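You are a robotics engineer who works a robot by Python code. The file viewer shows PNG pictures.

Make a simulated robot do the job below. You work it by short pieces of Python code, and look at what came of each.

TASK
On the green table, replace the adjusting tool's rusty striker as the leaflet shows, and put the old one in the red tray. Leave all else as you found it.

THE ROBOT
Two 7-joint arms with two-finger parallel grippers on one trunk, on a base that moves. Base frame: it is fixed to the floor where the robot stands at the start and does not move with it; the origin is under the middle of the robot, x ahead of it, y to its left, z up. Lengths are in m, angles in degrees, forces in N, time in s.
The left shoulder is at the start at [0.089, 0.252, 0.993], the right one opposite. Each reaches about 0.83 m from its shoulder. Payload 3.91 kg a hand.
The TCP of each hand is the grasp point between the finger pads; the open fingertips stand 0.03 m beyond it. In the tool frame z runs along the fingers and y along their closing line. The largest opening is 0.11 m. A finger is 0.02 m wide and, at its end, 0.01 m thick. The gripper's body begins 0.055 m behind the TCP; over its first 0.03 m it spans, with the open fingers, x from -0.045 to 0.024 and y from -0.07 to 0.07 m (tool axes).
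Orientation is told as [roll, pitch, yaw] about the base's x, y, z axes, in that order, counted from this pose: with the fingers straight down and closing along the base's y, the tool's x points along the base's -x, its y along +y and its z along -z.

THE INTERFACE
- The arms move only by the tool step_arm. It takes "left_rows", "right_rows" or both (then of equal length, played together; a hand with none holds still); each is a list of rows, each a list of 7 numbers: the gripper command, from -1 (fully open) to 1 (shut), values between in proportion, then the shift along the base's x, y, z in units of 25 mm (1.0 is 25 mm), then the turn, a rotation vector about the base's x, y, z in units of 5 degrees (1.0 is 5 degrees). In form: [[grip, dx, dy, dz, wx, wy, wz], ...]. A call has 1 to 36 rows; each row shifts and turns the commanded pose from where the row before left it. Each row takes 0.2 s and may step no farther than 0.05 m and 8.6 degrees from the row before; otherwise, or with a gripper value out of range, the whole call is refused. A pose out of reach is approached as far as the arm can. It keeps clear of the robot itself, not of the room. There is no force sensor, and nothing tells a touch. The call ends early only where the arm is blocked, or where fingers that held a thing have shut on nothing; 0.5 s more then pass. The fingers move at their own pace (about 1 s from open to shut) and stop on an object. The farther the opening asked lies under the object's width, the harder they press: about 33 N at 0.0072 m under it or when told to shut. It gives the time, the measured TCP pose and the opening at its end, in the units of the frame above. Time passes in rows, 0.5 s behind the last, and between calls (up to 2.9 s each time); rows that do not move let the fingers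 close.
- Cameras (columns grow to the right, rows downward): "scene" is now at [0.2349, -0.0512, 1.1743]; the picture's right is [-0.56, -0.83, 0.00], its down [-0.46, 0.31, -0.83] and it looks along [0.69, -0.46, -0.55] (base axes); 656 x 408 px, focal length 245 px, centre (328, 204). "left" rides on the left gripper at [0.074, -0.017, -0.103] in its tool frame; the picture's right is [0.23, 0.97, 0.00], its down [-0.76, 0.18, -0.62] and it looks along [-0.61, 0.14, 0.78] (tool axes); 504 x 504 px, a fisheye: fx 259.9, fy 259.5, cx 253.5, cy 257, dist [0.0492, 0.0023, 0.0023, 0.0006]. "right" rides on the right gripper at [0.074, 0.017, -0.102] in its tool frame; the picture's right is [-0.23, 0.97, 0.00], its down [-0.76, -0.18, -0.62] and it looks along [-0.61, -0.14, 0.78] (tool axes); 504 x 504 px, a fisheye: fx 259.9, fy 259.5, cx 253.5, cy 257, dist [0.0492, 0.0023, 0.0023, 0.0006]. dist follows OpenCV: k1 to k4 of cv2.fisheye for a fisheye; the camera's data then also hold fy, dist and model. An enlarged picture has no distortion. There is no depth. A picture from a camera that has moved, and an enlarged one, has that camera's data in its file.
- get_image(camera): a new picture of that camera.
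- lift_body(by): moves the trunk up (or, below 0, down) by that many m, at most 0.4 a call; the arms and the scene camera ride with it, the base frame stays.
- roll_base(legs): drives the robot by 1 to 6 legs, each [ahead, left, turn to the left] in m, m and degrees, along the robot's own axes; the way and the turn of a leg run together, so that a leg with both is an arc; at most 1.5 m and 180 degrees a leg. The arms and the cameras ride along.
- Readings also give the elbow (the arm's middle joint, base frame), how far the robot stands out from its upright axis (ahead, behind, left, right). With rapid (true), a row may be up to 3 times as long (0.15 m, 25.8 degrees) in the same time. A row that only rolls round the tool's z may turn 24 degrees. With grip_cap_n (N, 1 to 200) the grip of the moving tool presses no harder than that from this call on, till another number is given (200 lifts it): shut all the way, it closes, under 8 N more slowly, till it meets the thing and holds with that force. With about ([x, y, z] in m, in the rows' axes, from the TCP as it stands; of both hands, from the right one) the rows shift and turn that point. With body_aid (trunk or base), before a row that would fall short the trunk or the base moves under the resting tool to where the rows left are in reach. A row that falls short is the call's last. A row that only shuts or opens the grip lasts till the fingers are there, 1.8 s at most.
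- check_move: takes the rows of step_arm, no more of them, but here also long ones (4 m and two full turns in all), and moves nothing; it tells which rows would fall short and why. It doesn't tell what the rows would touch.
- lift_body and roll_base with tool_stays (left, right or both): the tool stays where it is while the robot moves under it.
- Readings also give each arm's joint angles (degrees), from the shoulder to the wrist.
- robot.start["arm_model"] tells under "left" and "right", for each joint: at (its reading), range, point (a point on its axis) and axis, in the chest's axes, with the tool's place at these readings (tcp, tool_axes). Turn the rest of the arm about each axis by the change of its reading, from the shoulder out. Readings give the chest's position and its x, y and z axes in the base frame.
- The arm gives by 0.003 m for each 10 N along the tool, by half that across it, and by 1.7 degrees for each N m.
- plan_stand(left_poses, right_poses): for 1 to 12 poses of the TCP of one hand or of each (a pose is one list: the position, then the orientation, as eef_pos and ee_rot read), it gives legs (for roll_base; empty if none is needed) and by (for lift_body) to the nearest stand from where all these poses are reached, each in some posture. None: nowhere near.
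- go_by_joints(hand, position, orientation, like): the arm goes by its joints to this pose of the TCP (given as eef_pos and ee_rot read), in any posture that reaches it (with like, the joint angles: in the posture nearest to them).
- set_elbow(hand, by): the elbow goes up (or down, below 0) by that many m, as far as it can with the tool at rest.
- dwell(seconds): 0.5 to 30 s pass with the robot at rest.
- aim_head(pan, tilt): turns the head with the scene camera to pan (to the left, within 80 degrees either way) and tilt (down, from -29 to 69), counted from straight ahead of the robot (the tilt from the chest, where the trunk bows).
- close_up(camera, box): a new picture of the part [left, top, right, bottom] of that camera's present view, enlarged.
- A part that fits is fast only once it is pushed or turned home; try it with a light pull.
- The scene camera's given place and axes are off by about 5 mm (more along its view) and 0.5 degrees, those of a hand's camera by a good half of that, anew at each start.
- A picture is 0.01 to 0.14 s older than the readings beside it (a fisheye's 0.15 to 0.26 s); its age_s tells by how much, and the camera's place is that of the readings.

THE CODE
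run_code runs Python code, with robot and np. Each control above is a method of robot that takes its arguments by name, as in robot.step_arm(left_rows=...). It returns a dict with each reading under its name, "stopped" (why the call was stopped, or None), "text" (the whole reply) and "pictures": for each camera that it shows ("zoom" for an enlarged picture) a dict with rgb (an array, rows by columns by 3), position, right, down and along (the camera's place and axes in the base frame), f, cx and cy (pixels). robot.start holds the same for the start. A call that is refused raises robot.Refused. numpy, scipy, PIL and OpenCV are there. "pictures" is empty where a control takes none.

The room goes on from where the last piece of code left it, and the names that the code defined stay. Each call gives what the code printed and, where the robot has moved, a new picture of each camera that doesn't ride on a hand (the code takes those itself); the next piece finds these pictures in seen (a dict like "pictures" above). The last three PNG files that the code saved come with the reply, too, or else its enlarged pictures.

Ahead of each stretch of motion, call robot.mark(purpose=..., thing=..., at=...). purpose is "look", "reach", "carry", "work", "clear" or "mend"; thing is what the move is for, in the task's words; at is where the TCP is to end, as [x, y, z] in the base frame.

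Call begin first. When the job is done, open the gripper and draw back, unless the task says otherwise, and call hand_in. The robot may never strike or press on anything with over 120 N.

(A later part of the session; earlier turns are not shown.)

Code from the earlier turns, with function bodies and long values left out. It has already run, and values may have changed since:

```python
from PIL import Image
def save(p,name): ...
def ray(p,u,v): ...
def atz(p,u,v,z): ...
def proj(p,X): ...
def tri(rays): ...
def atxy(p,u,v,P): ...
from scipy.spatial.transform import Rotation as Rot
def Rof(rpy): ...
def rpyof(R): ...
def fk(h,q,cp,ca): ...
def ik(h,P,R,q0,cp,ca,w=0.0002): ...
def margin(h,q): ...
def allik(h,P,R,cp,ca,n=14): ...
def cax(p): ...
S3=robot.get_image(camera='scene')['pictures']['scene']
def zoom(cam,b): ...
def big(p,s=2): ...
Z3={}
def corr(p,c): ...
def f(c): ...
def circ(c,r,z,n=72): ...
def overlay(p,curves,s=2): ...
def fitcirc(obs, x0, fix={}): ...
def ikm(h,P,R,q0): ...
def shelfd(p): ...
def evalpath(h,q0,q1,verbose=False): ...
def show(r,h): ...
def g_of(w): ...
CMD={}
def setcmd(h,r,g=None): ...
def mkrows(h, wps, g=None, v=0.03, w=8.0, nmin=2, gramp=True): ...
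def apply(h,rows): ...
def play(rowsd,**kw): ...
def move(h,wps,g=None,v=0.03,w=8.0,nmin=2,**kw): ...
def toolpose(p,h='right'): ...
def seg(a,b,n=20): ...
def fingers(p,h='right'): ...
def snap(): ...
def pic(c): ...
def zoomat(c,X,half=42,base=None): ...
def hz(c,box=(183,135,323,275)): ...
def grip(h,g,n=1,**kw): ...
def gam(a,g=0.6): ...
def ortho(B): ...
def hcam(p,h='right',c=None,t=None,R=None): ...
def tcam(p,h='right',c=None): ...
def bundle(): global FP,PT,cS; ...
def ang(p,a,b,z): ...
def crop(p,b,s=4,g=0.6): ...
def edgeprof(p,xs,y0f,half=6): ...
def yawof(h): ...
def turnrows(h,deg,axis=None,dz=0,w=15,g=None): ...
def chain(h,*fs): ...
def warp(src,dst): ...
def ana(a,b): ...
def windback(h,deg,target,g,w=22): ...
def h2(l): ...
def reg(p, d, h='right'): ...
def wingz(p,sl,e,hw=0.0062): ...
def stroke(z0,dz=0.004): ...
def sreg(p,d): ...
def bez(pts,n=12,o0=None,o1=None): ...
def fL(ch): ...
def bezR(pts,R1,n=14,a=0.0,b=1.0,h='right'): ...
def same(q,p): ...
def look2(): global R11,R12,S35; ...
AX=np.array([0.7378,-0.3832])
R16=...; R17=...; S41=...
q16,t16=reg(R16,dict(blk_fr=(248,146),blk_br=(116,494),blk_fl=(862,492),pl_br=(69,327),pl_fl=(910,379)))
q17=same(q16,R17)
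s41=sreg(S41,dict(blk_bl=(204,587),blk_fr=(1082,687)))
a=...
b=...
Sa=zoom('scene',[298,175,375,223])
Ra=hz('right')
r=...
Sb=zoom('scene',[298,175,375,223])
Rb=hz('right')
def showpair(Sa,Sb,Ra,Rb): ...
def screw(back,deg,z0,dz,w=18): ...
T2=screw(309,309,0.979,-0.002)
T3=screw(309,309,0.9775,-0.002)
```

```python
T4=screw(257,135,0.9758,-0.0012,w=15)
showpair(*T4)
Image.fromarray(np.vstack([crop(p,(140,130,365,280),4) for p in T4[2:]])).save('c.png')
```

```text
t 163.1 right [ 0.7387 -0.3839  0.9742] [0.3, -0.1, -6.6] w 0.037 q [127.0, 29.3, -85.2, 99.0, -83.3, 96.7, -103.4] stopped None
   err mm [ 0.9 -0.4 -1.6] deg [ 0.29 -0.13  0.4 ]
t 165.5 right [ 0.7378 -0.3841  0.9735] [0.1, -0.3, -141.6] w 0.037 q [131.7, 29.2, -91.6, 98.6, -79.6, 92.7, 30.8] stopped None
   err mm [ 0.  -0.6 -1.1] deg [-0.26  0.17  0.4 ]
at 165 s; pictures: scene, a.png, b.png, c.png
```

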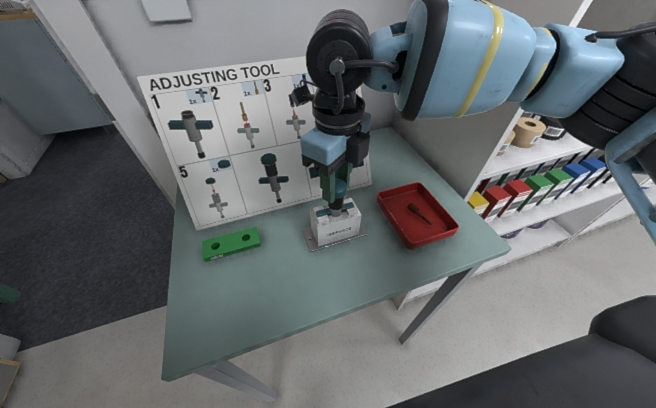

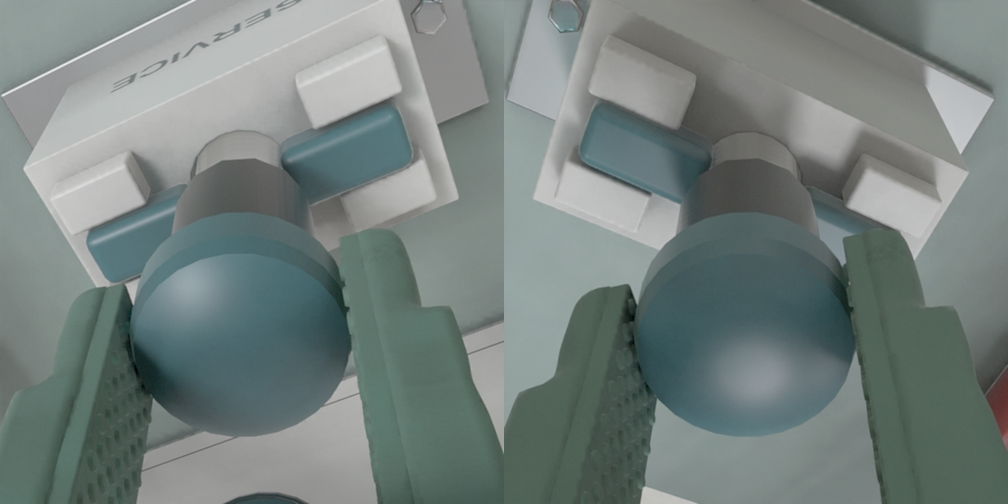

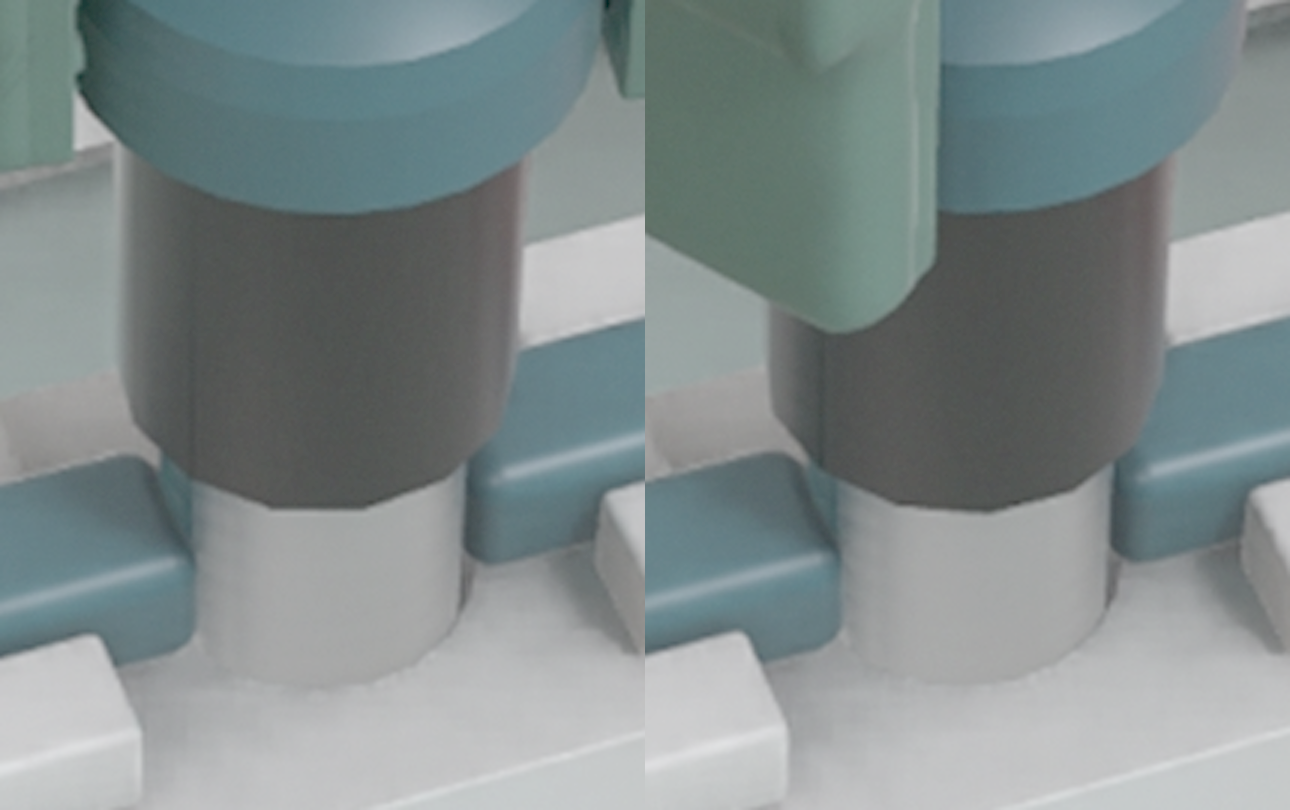

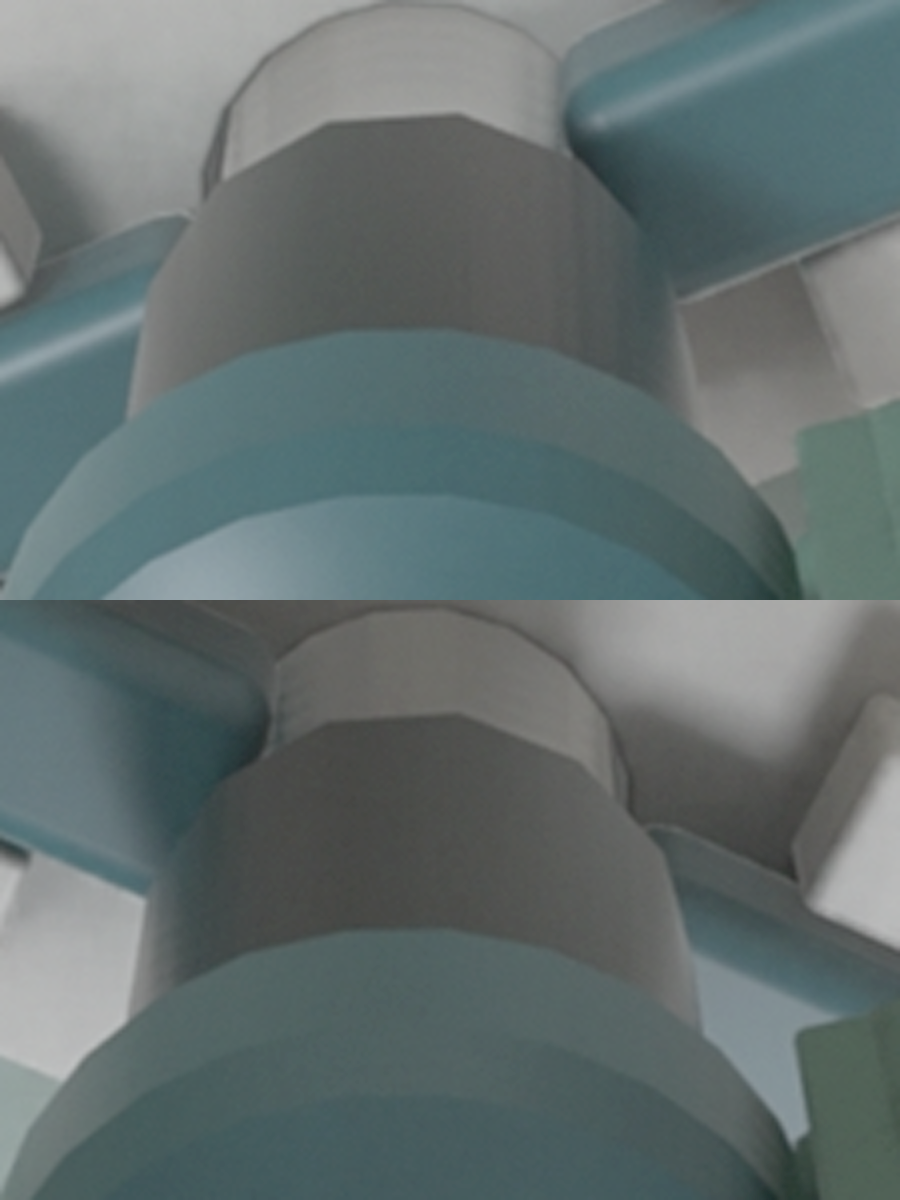

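```python
TT_=[]
for i in range(2):
    r=play({'right':turnrows('right',-12,None,dz=-0.0002,w=4)})
    TT_.append((zoom('scene',[298,175,375,223]),hz('right')))
    lag=np.degrees(Rot.from_matrix(Rof(r['right_ee_rot'])@CMD['right']['R'].T).as_rotvec())[2]
    if lag>1.0: break
def showT():
    Image.fromarray(np.vstack([crop(p,(140,140,365,240),4) for p in [T4[3]]+[x[1] for x in TT_[-2:]]])).save('a.png')
    Image.fromarray(gam(np.vstack([big(x[260:330,215:430],4) for x in [warp(Z3['tool'],T2[1]),T4[1]['rgb']]+[x[0]['rgb'] for x in TT_[-2:]]]),0.5)).save('b.png')
showT()
```

```text
t 166.5 right [ 0.7374 -0.3843  0.9735] [0.0, -0.2, -153.3] w 0.037 q [131.9, 29.4, -91.8, 98.9, -79.5, 92.2, 42.5] stopped None
   err mm [-0.4 -0.8 -0.9] deg [-0.09  0.18  0.7 ]
t 167.5 right [ 0.7374 -0.3841  0.9734] [0.2, -0.2, -165.5] w 0.037 q [133.3, 29.3, -93.5, 98.8, -78.5, 91.2, 54.4] stopped None
   err mm [-0.4 -0.6 -0.8] deg [-0.24  0.14  0.5 ]
at 167 s; pictures: scene, a.png, b.png
```

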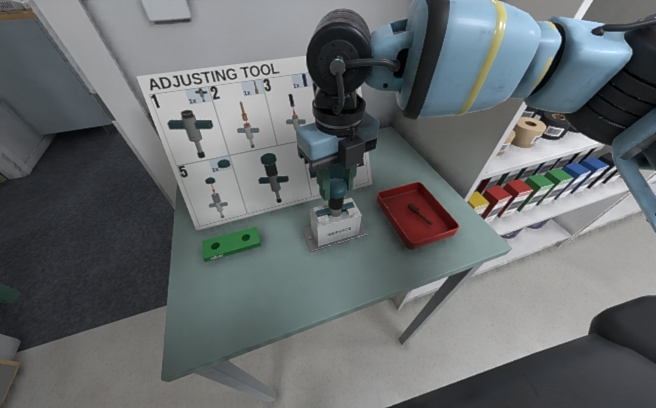

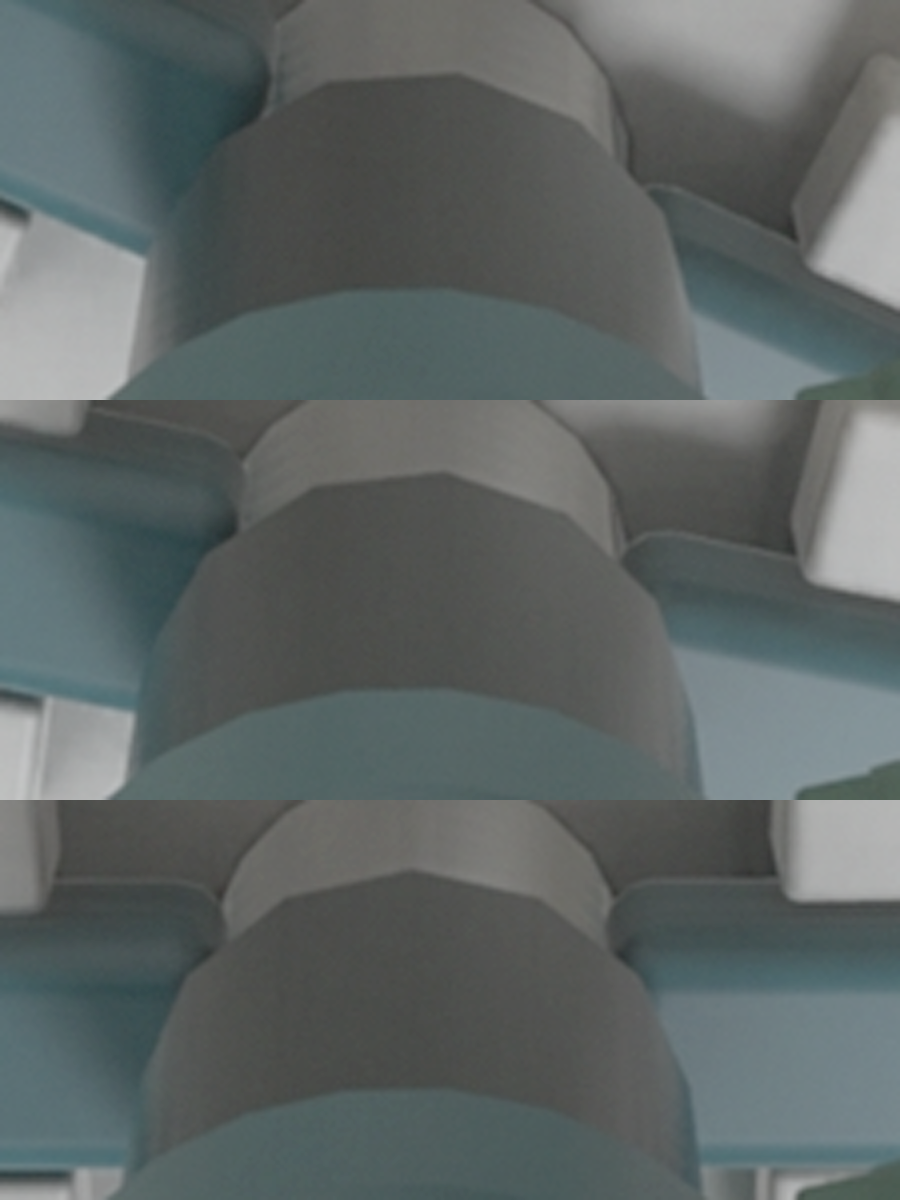

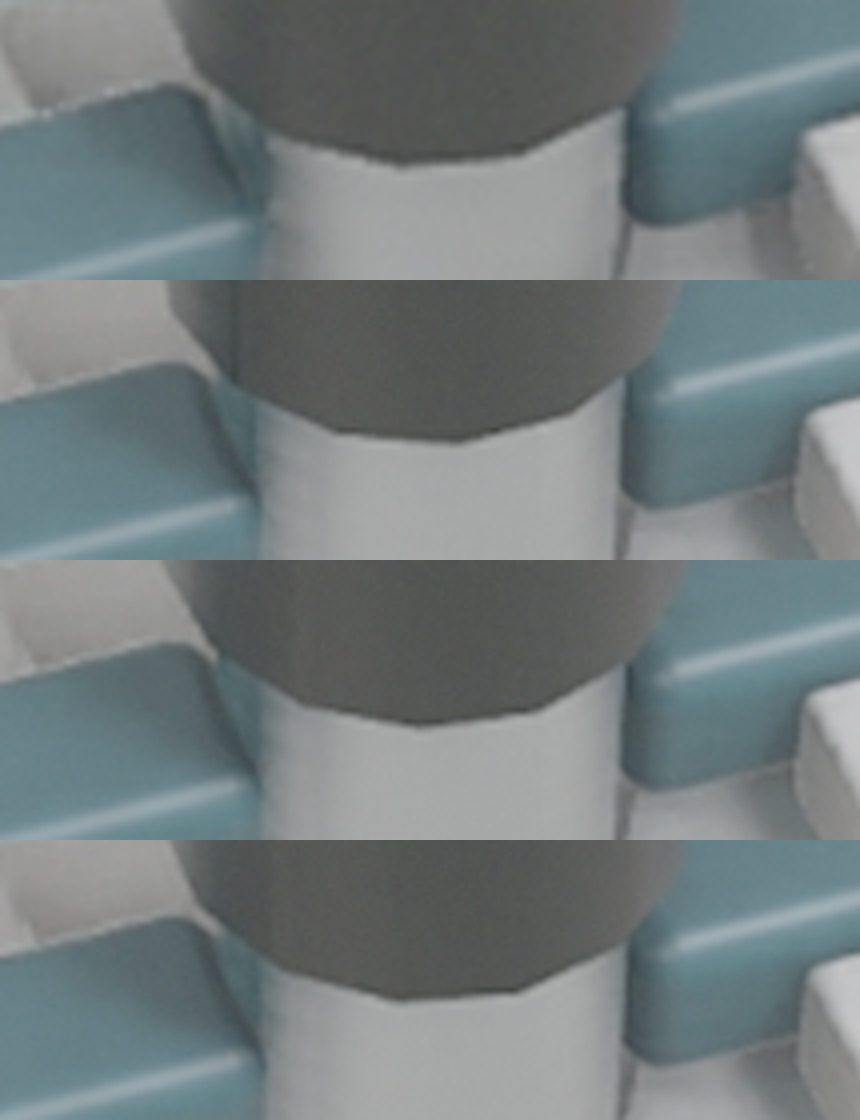

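```python
r=play({'right':turnrows('right',-12,None,dz=-0.0015,w=4)})
TT_.append((zoom('scene',[298,175,375,223]),hz('right')))
showT()
Image.fromarray(gam(big(TT_[-1][0]))).save('c.png')
```

```text
t 168.6 right [ 0.737  -0.3829  0.9734] [0.1, 0.2, -177.7] w 0.037 q [133.7, 29.4, -93.9, 99.2, -78.6, 90.8, 66.9] stopped None
   err mm [-0.8  0.6  0.7] deg [-0.09 -0.2   0.3 ]
at 169 s; pictures: scene, a.png, b.png, c.png
```

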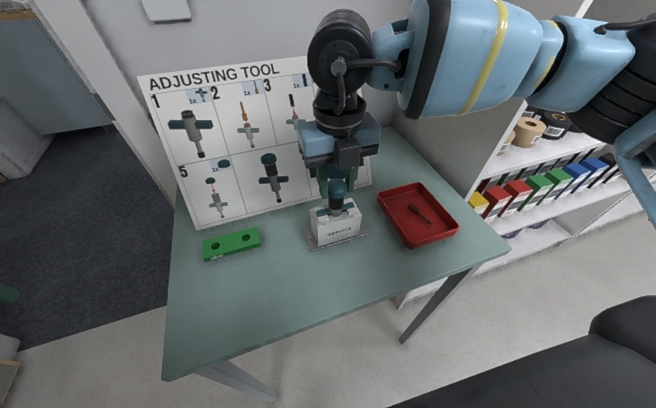

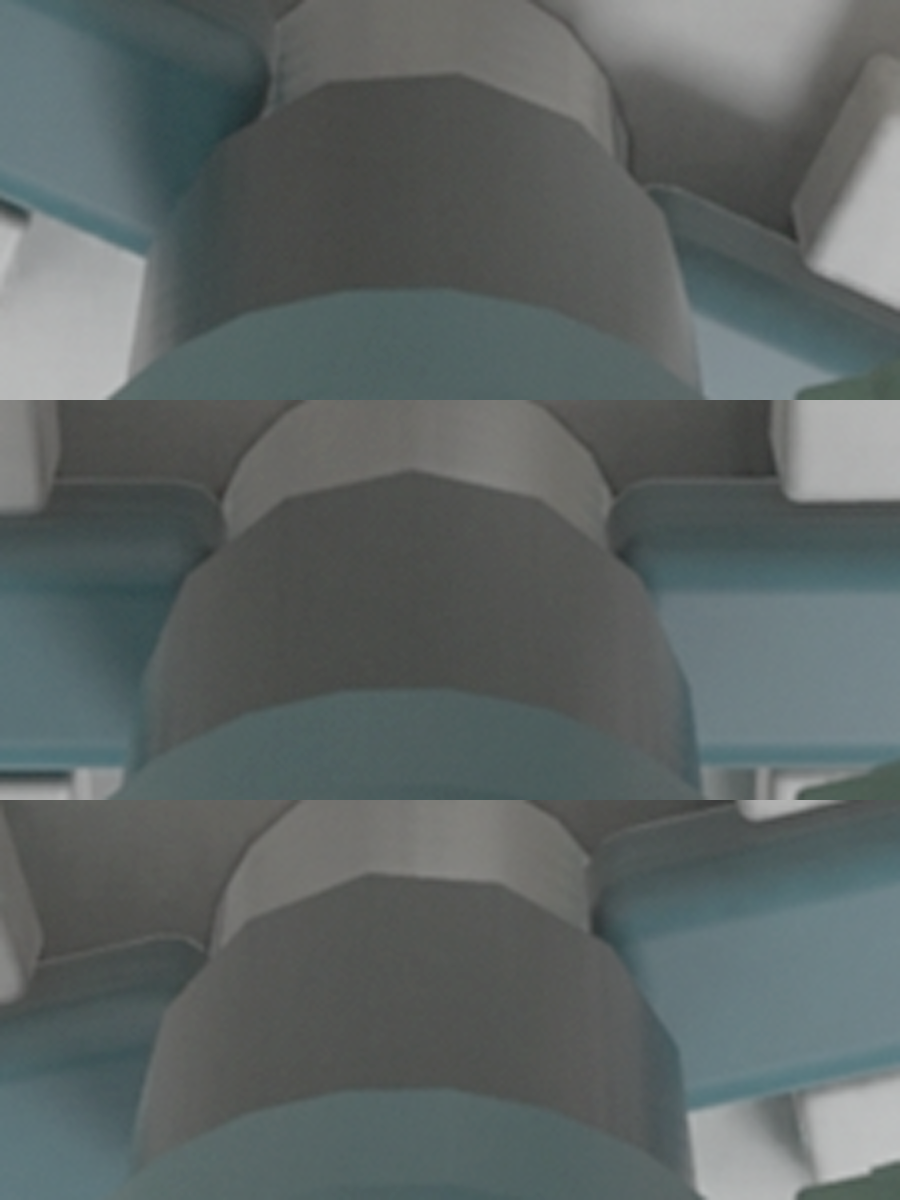

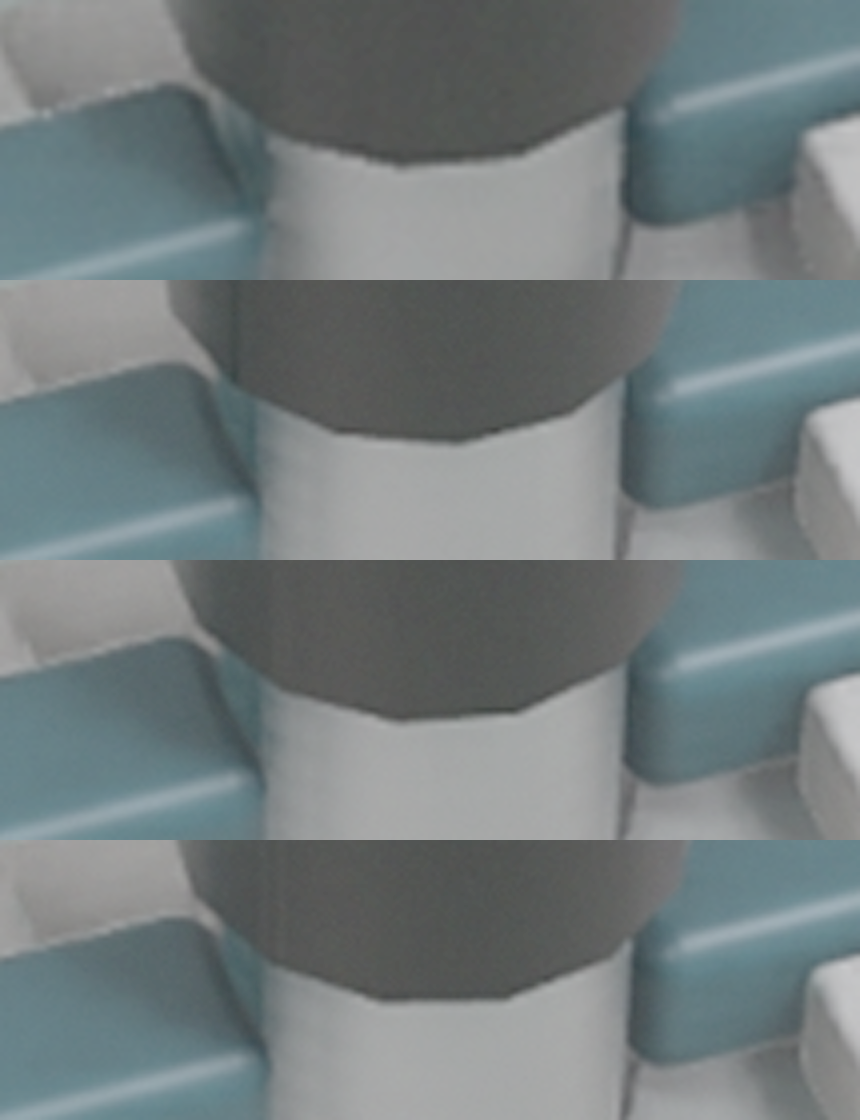

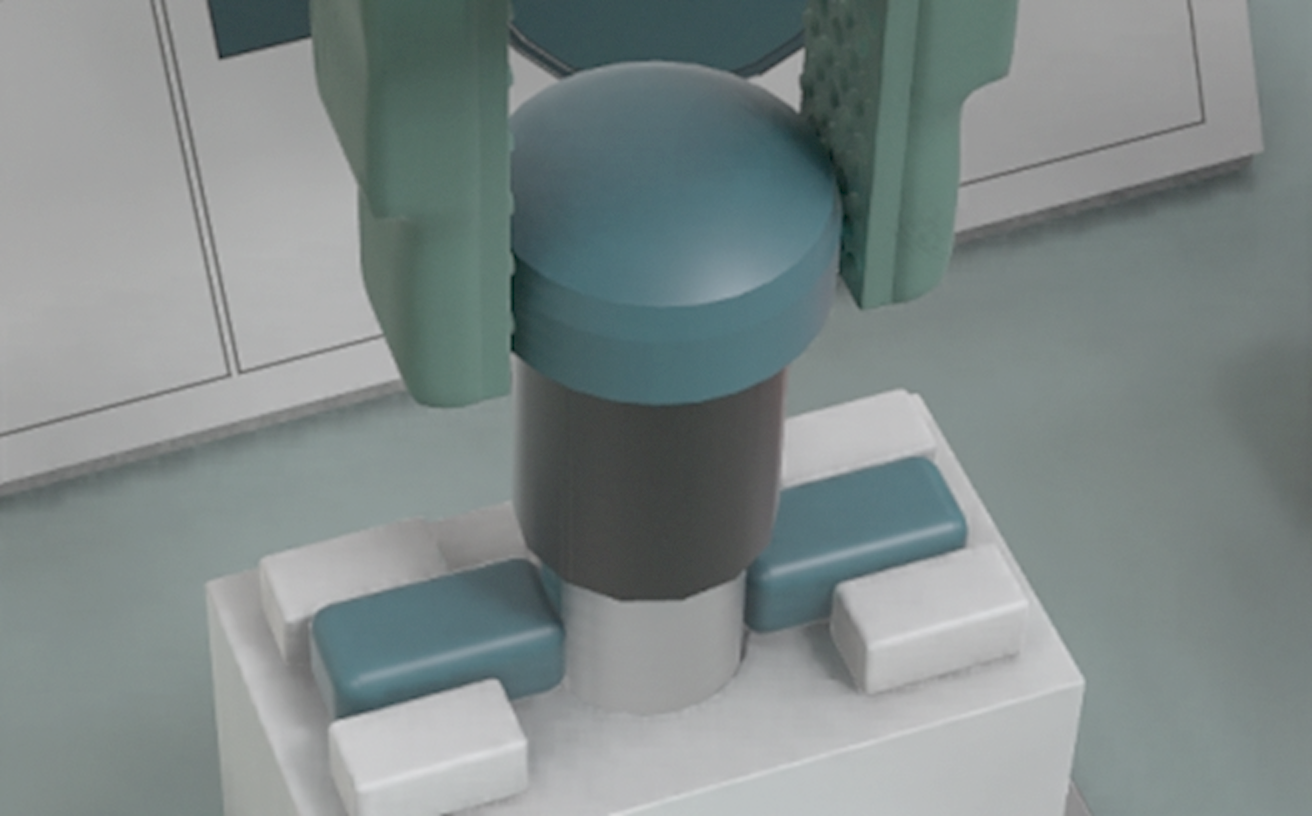

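```python
robot.mark(purpose='work',thing='teal cap and black sleeve, tried with a light pull',at=[0.7378,-0.3835,0.978])
p=CMD['right']['p'].copy();y=yawof('right')
r=move('right',[([p[0],p[1],0.9785],[0,0,y+1.0])],v=0.002)
Sp=zoom('scene',[298,175,375,223]);Rp=hz('right')
Image.fromarray(gam(np.hstack([big(x['rgb'][20:400,140:500],2)[:,40:680] for x in (TT_[-1][0],Sp)]))).save('b.png')
Image.fromarray(gam(np.hstack([TT_[-1][1]['rgb'],Rp['rgb']]))).save('a.png')
```

```text
t 170.3 right [ 0.7374 -0.3844  0.9779] [0.1, -0.2, -176.7] w 0.037 q [133.9, 29.3, -93.5, 98.9, -78.2, 91.3, 65.7] stopped None
   err mm [-0.4 -0.9 -0.6] deg [-0.11  0.19  0.3 ]
at 170 s; pictures: scene, b.png, a.png
```

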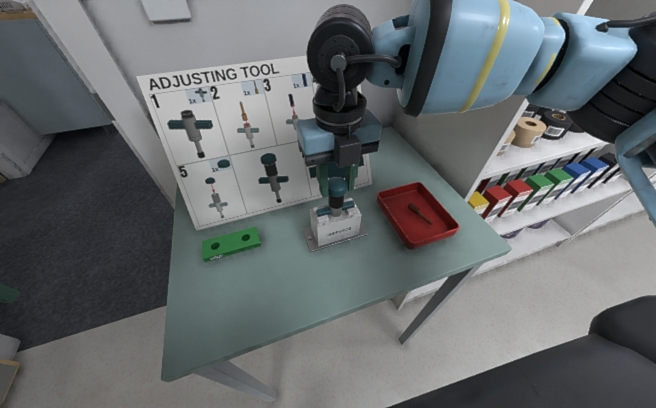

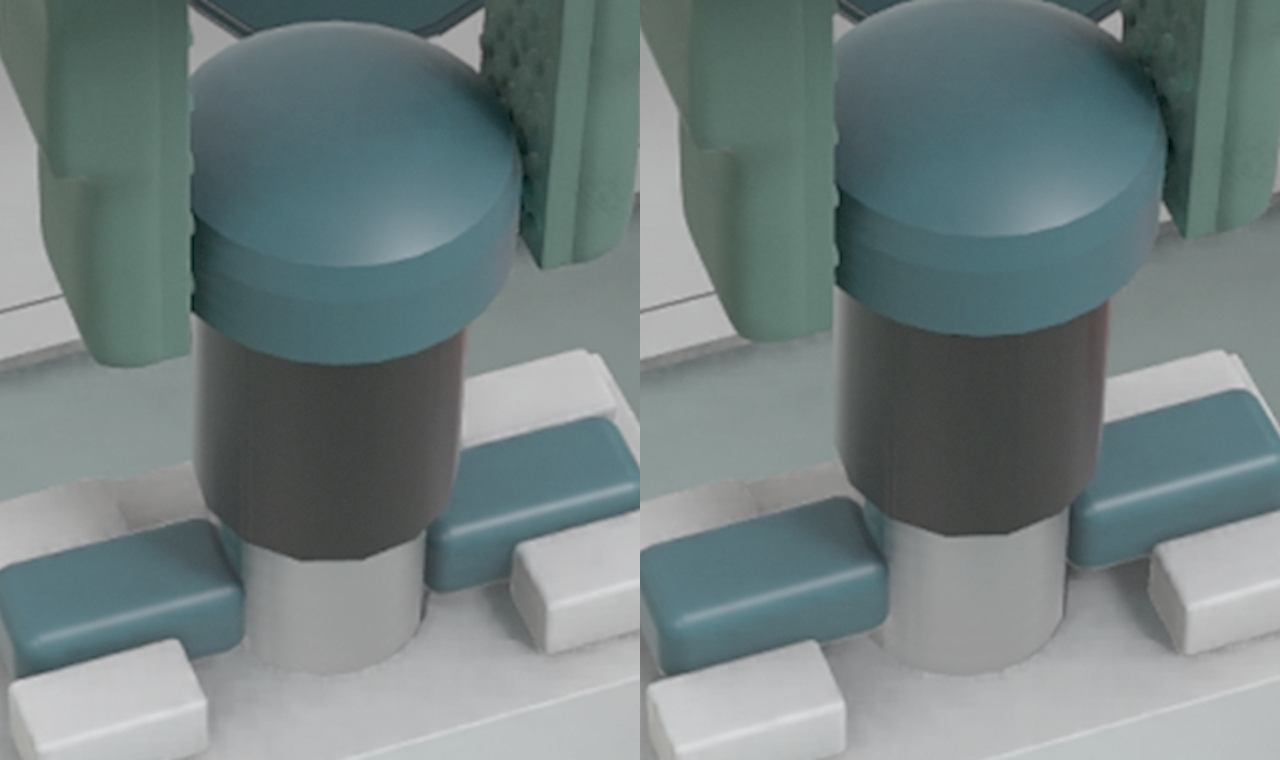

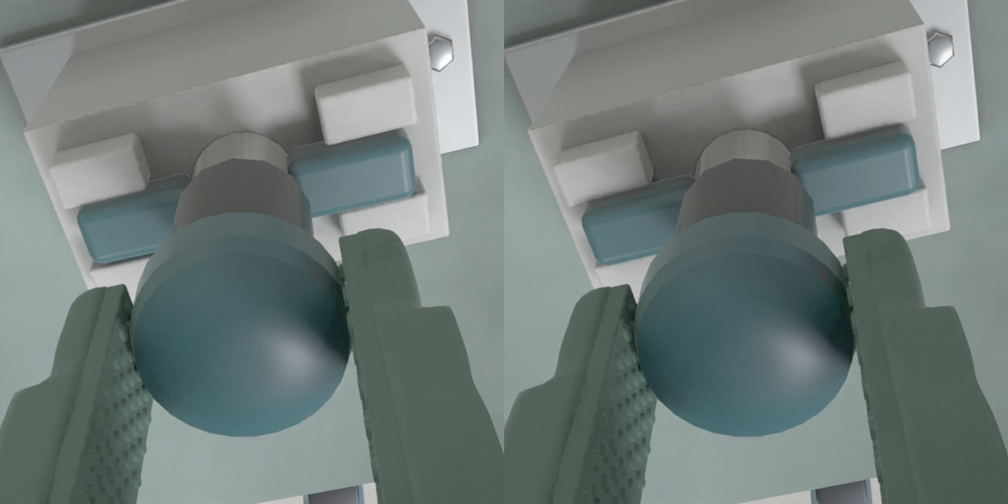

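```python
p=CMD['right']['p'].copy()
robot.mark(purpose='work',thing='teal cap, pressed home with the tool in its stand',at=[0.7378,-0.3835,0.973])
r=move('right',[([p[0],p[1],0.972],None)],v=0.0025)
REND=[0.61,-0.54,1.08]
robot.mark(purpose='clear',thing='adjusting tool',at=REND)
p1=CMD['right']['p'].copy()
rows=chain('right',lambda:[[g_of(0.06),0,0,0,0,0,0]],lambda:mkrows('right',[(p1+[0,0,0.035],None)]+bez([p1+[0,0,0.035],p1+[0,0,0.10],REND]),g=-1,v=0.028))
c=robot.check_move(right_rows=rows)['text'];print(c)
if c.startswith('every'): r=play({'right':rows})
F1=zoom('scene',[290,172,385,256]);F2=zoom('scene',[365,170,475,255]);F3=pic('scene')
Image.fromarray(gam(np.hstack([big(x['rgb'][10:400,150:480],2) for x in (Z3['tool'],F1)]))).save('a.png')
Image.fromarray(gam(F2['rgb'])).save('b.png')
Image.fromarray(big(ana(S3['rgb'],F3['rgb']))).save('c.png')
```

```text
t 171.3 right [ 0.7373 -0.3839  0.9733] [0.2, -0.1, -176.7] w 0.037 q [133.5, 29.3, -93.7, 99.0, -78.6, 91.0, 65.8] stopped None
   err mm [-0.5 -0.4  1.3] deg [-0.21  0.09  0.3 ]
every row is in reach
t 175.2 right [ 0.6119 -0.5392  1.081 ] [0.2, -0.1, -176.7] w 0.1097 q [146.0, 60.5, -83.5, 123.2, -63.2, 106.4, 63.6] stopped None
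   err mm [1.9 0.8 1. ] deg [-0.21  0.09  0.3 ]
at 175 s; pictures: scene, a.png, b.png, c.png
```

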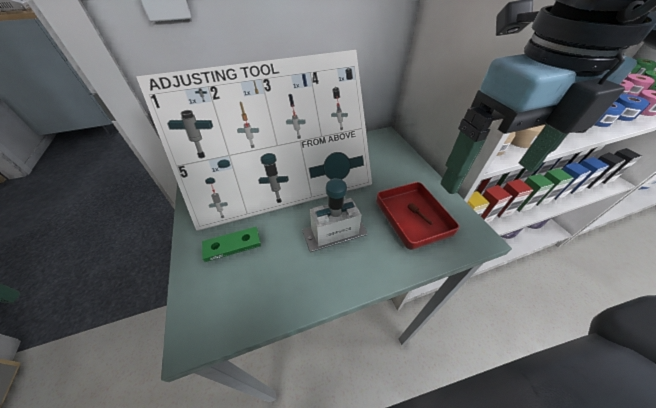

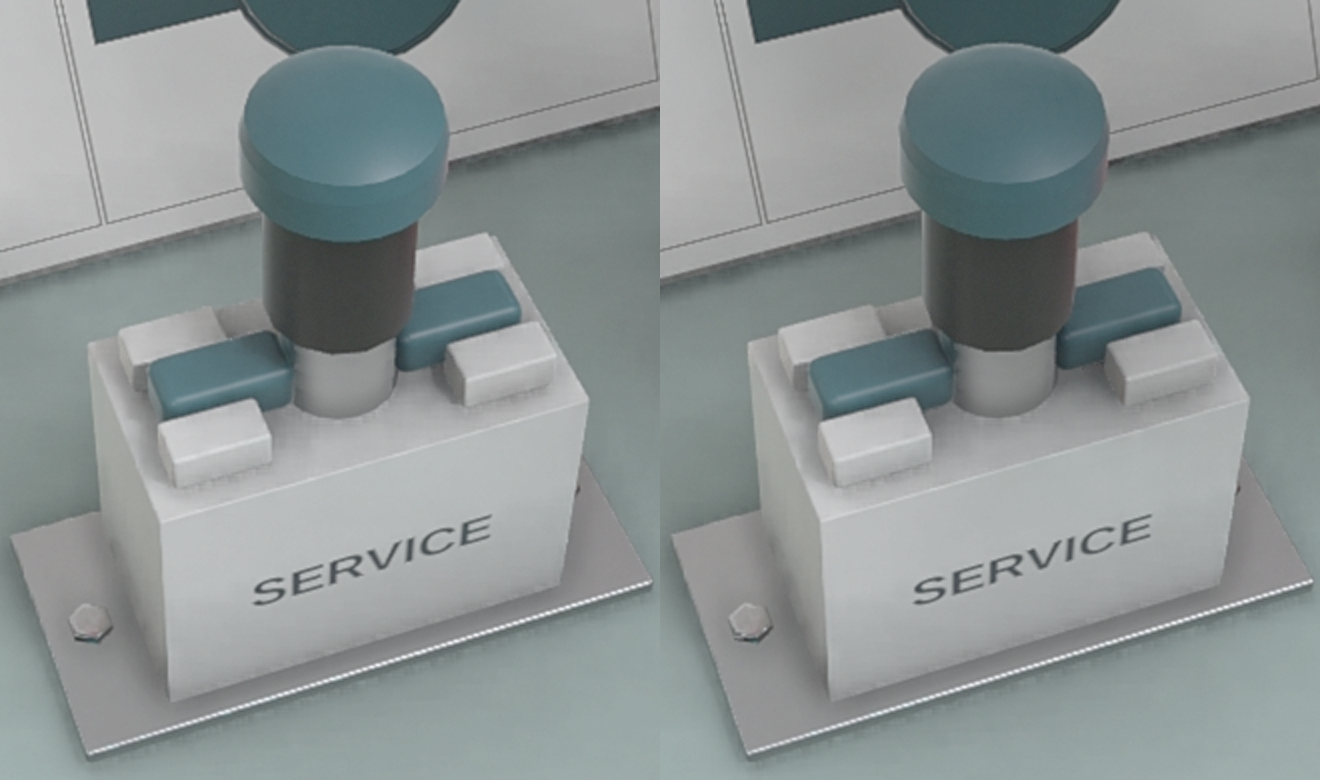

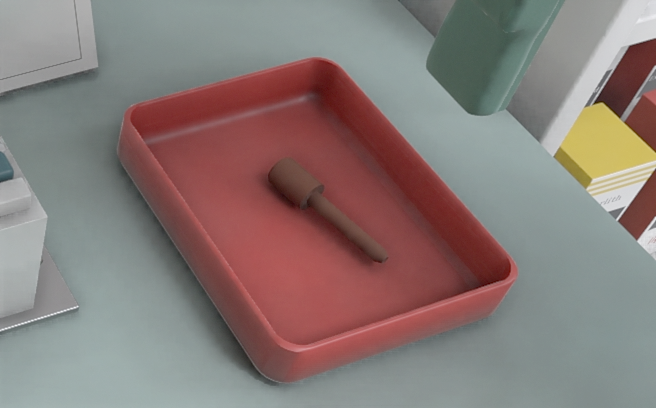

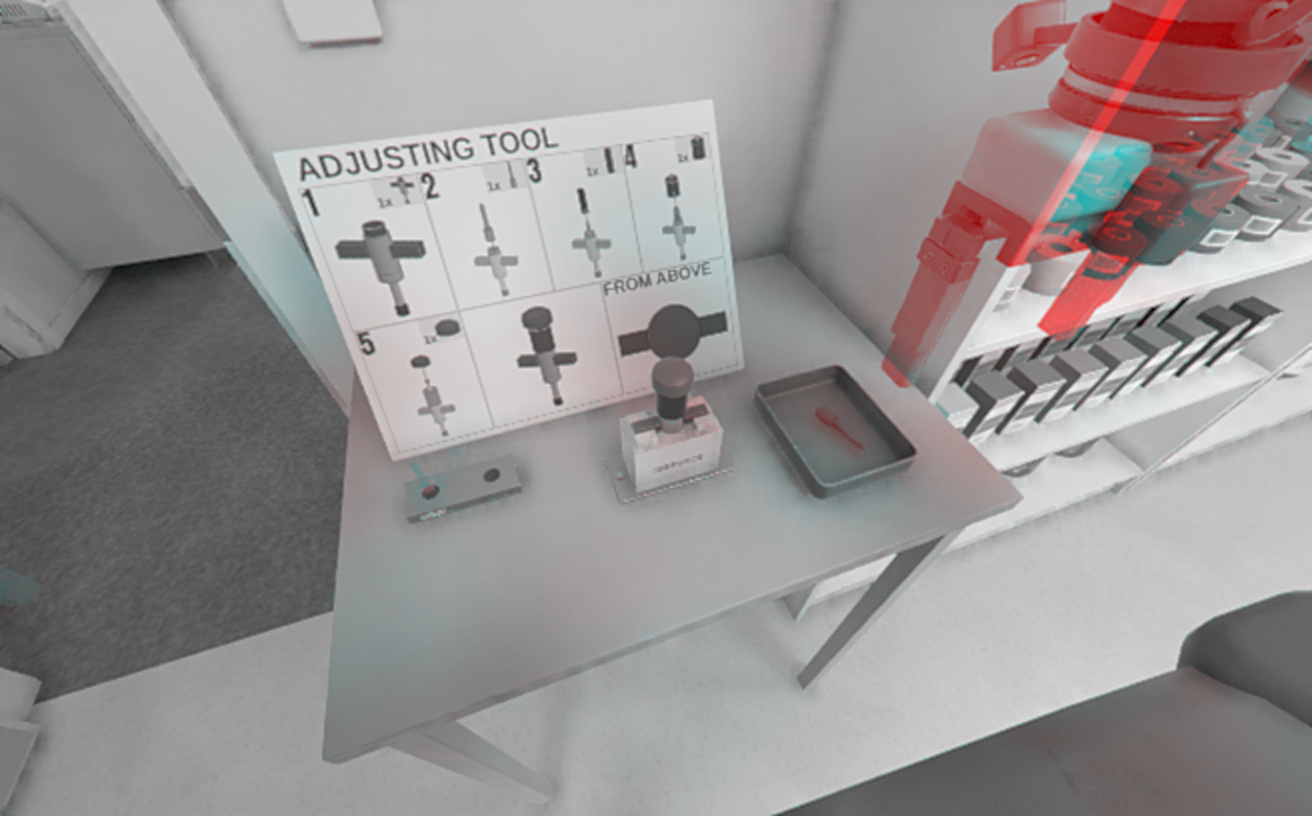

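Request:
hand_in()

```text
Handed in.
```

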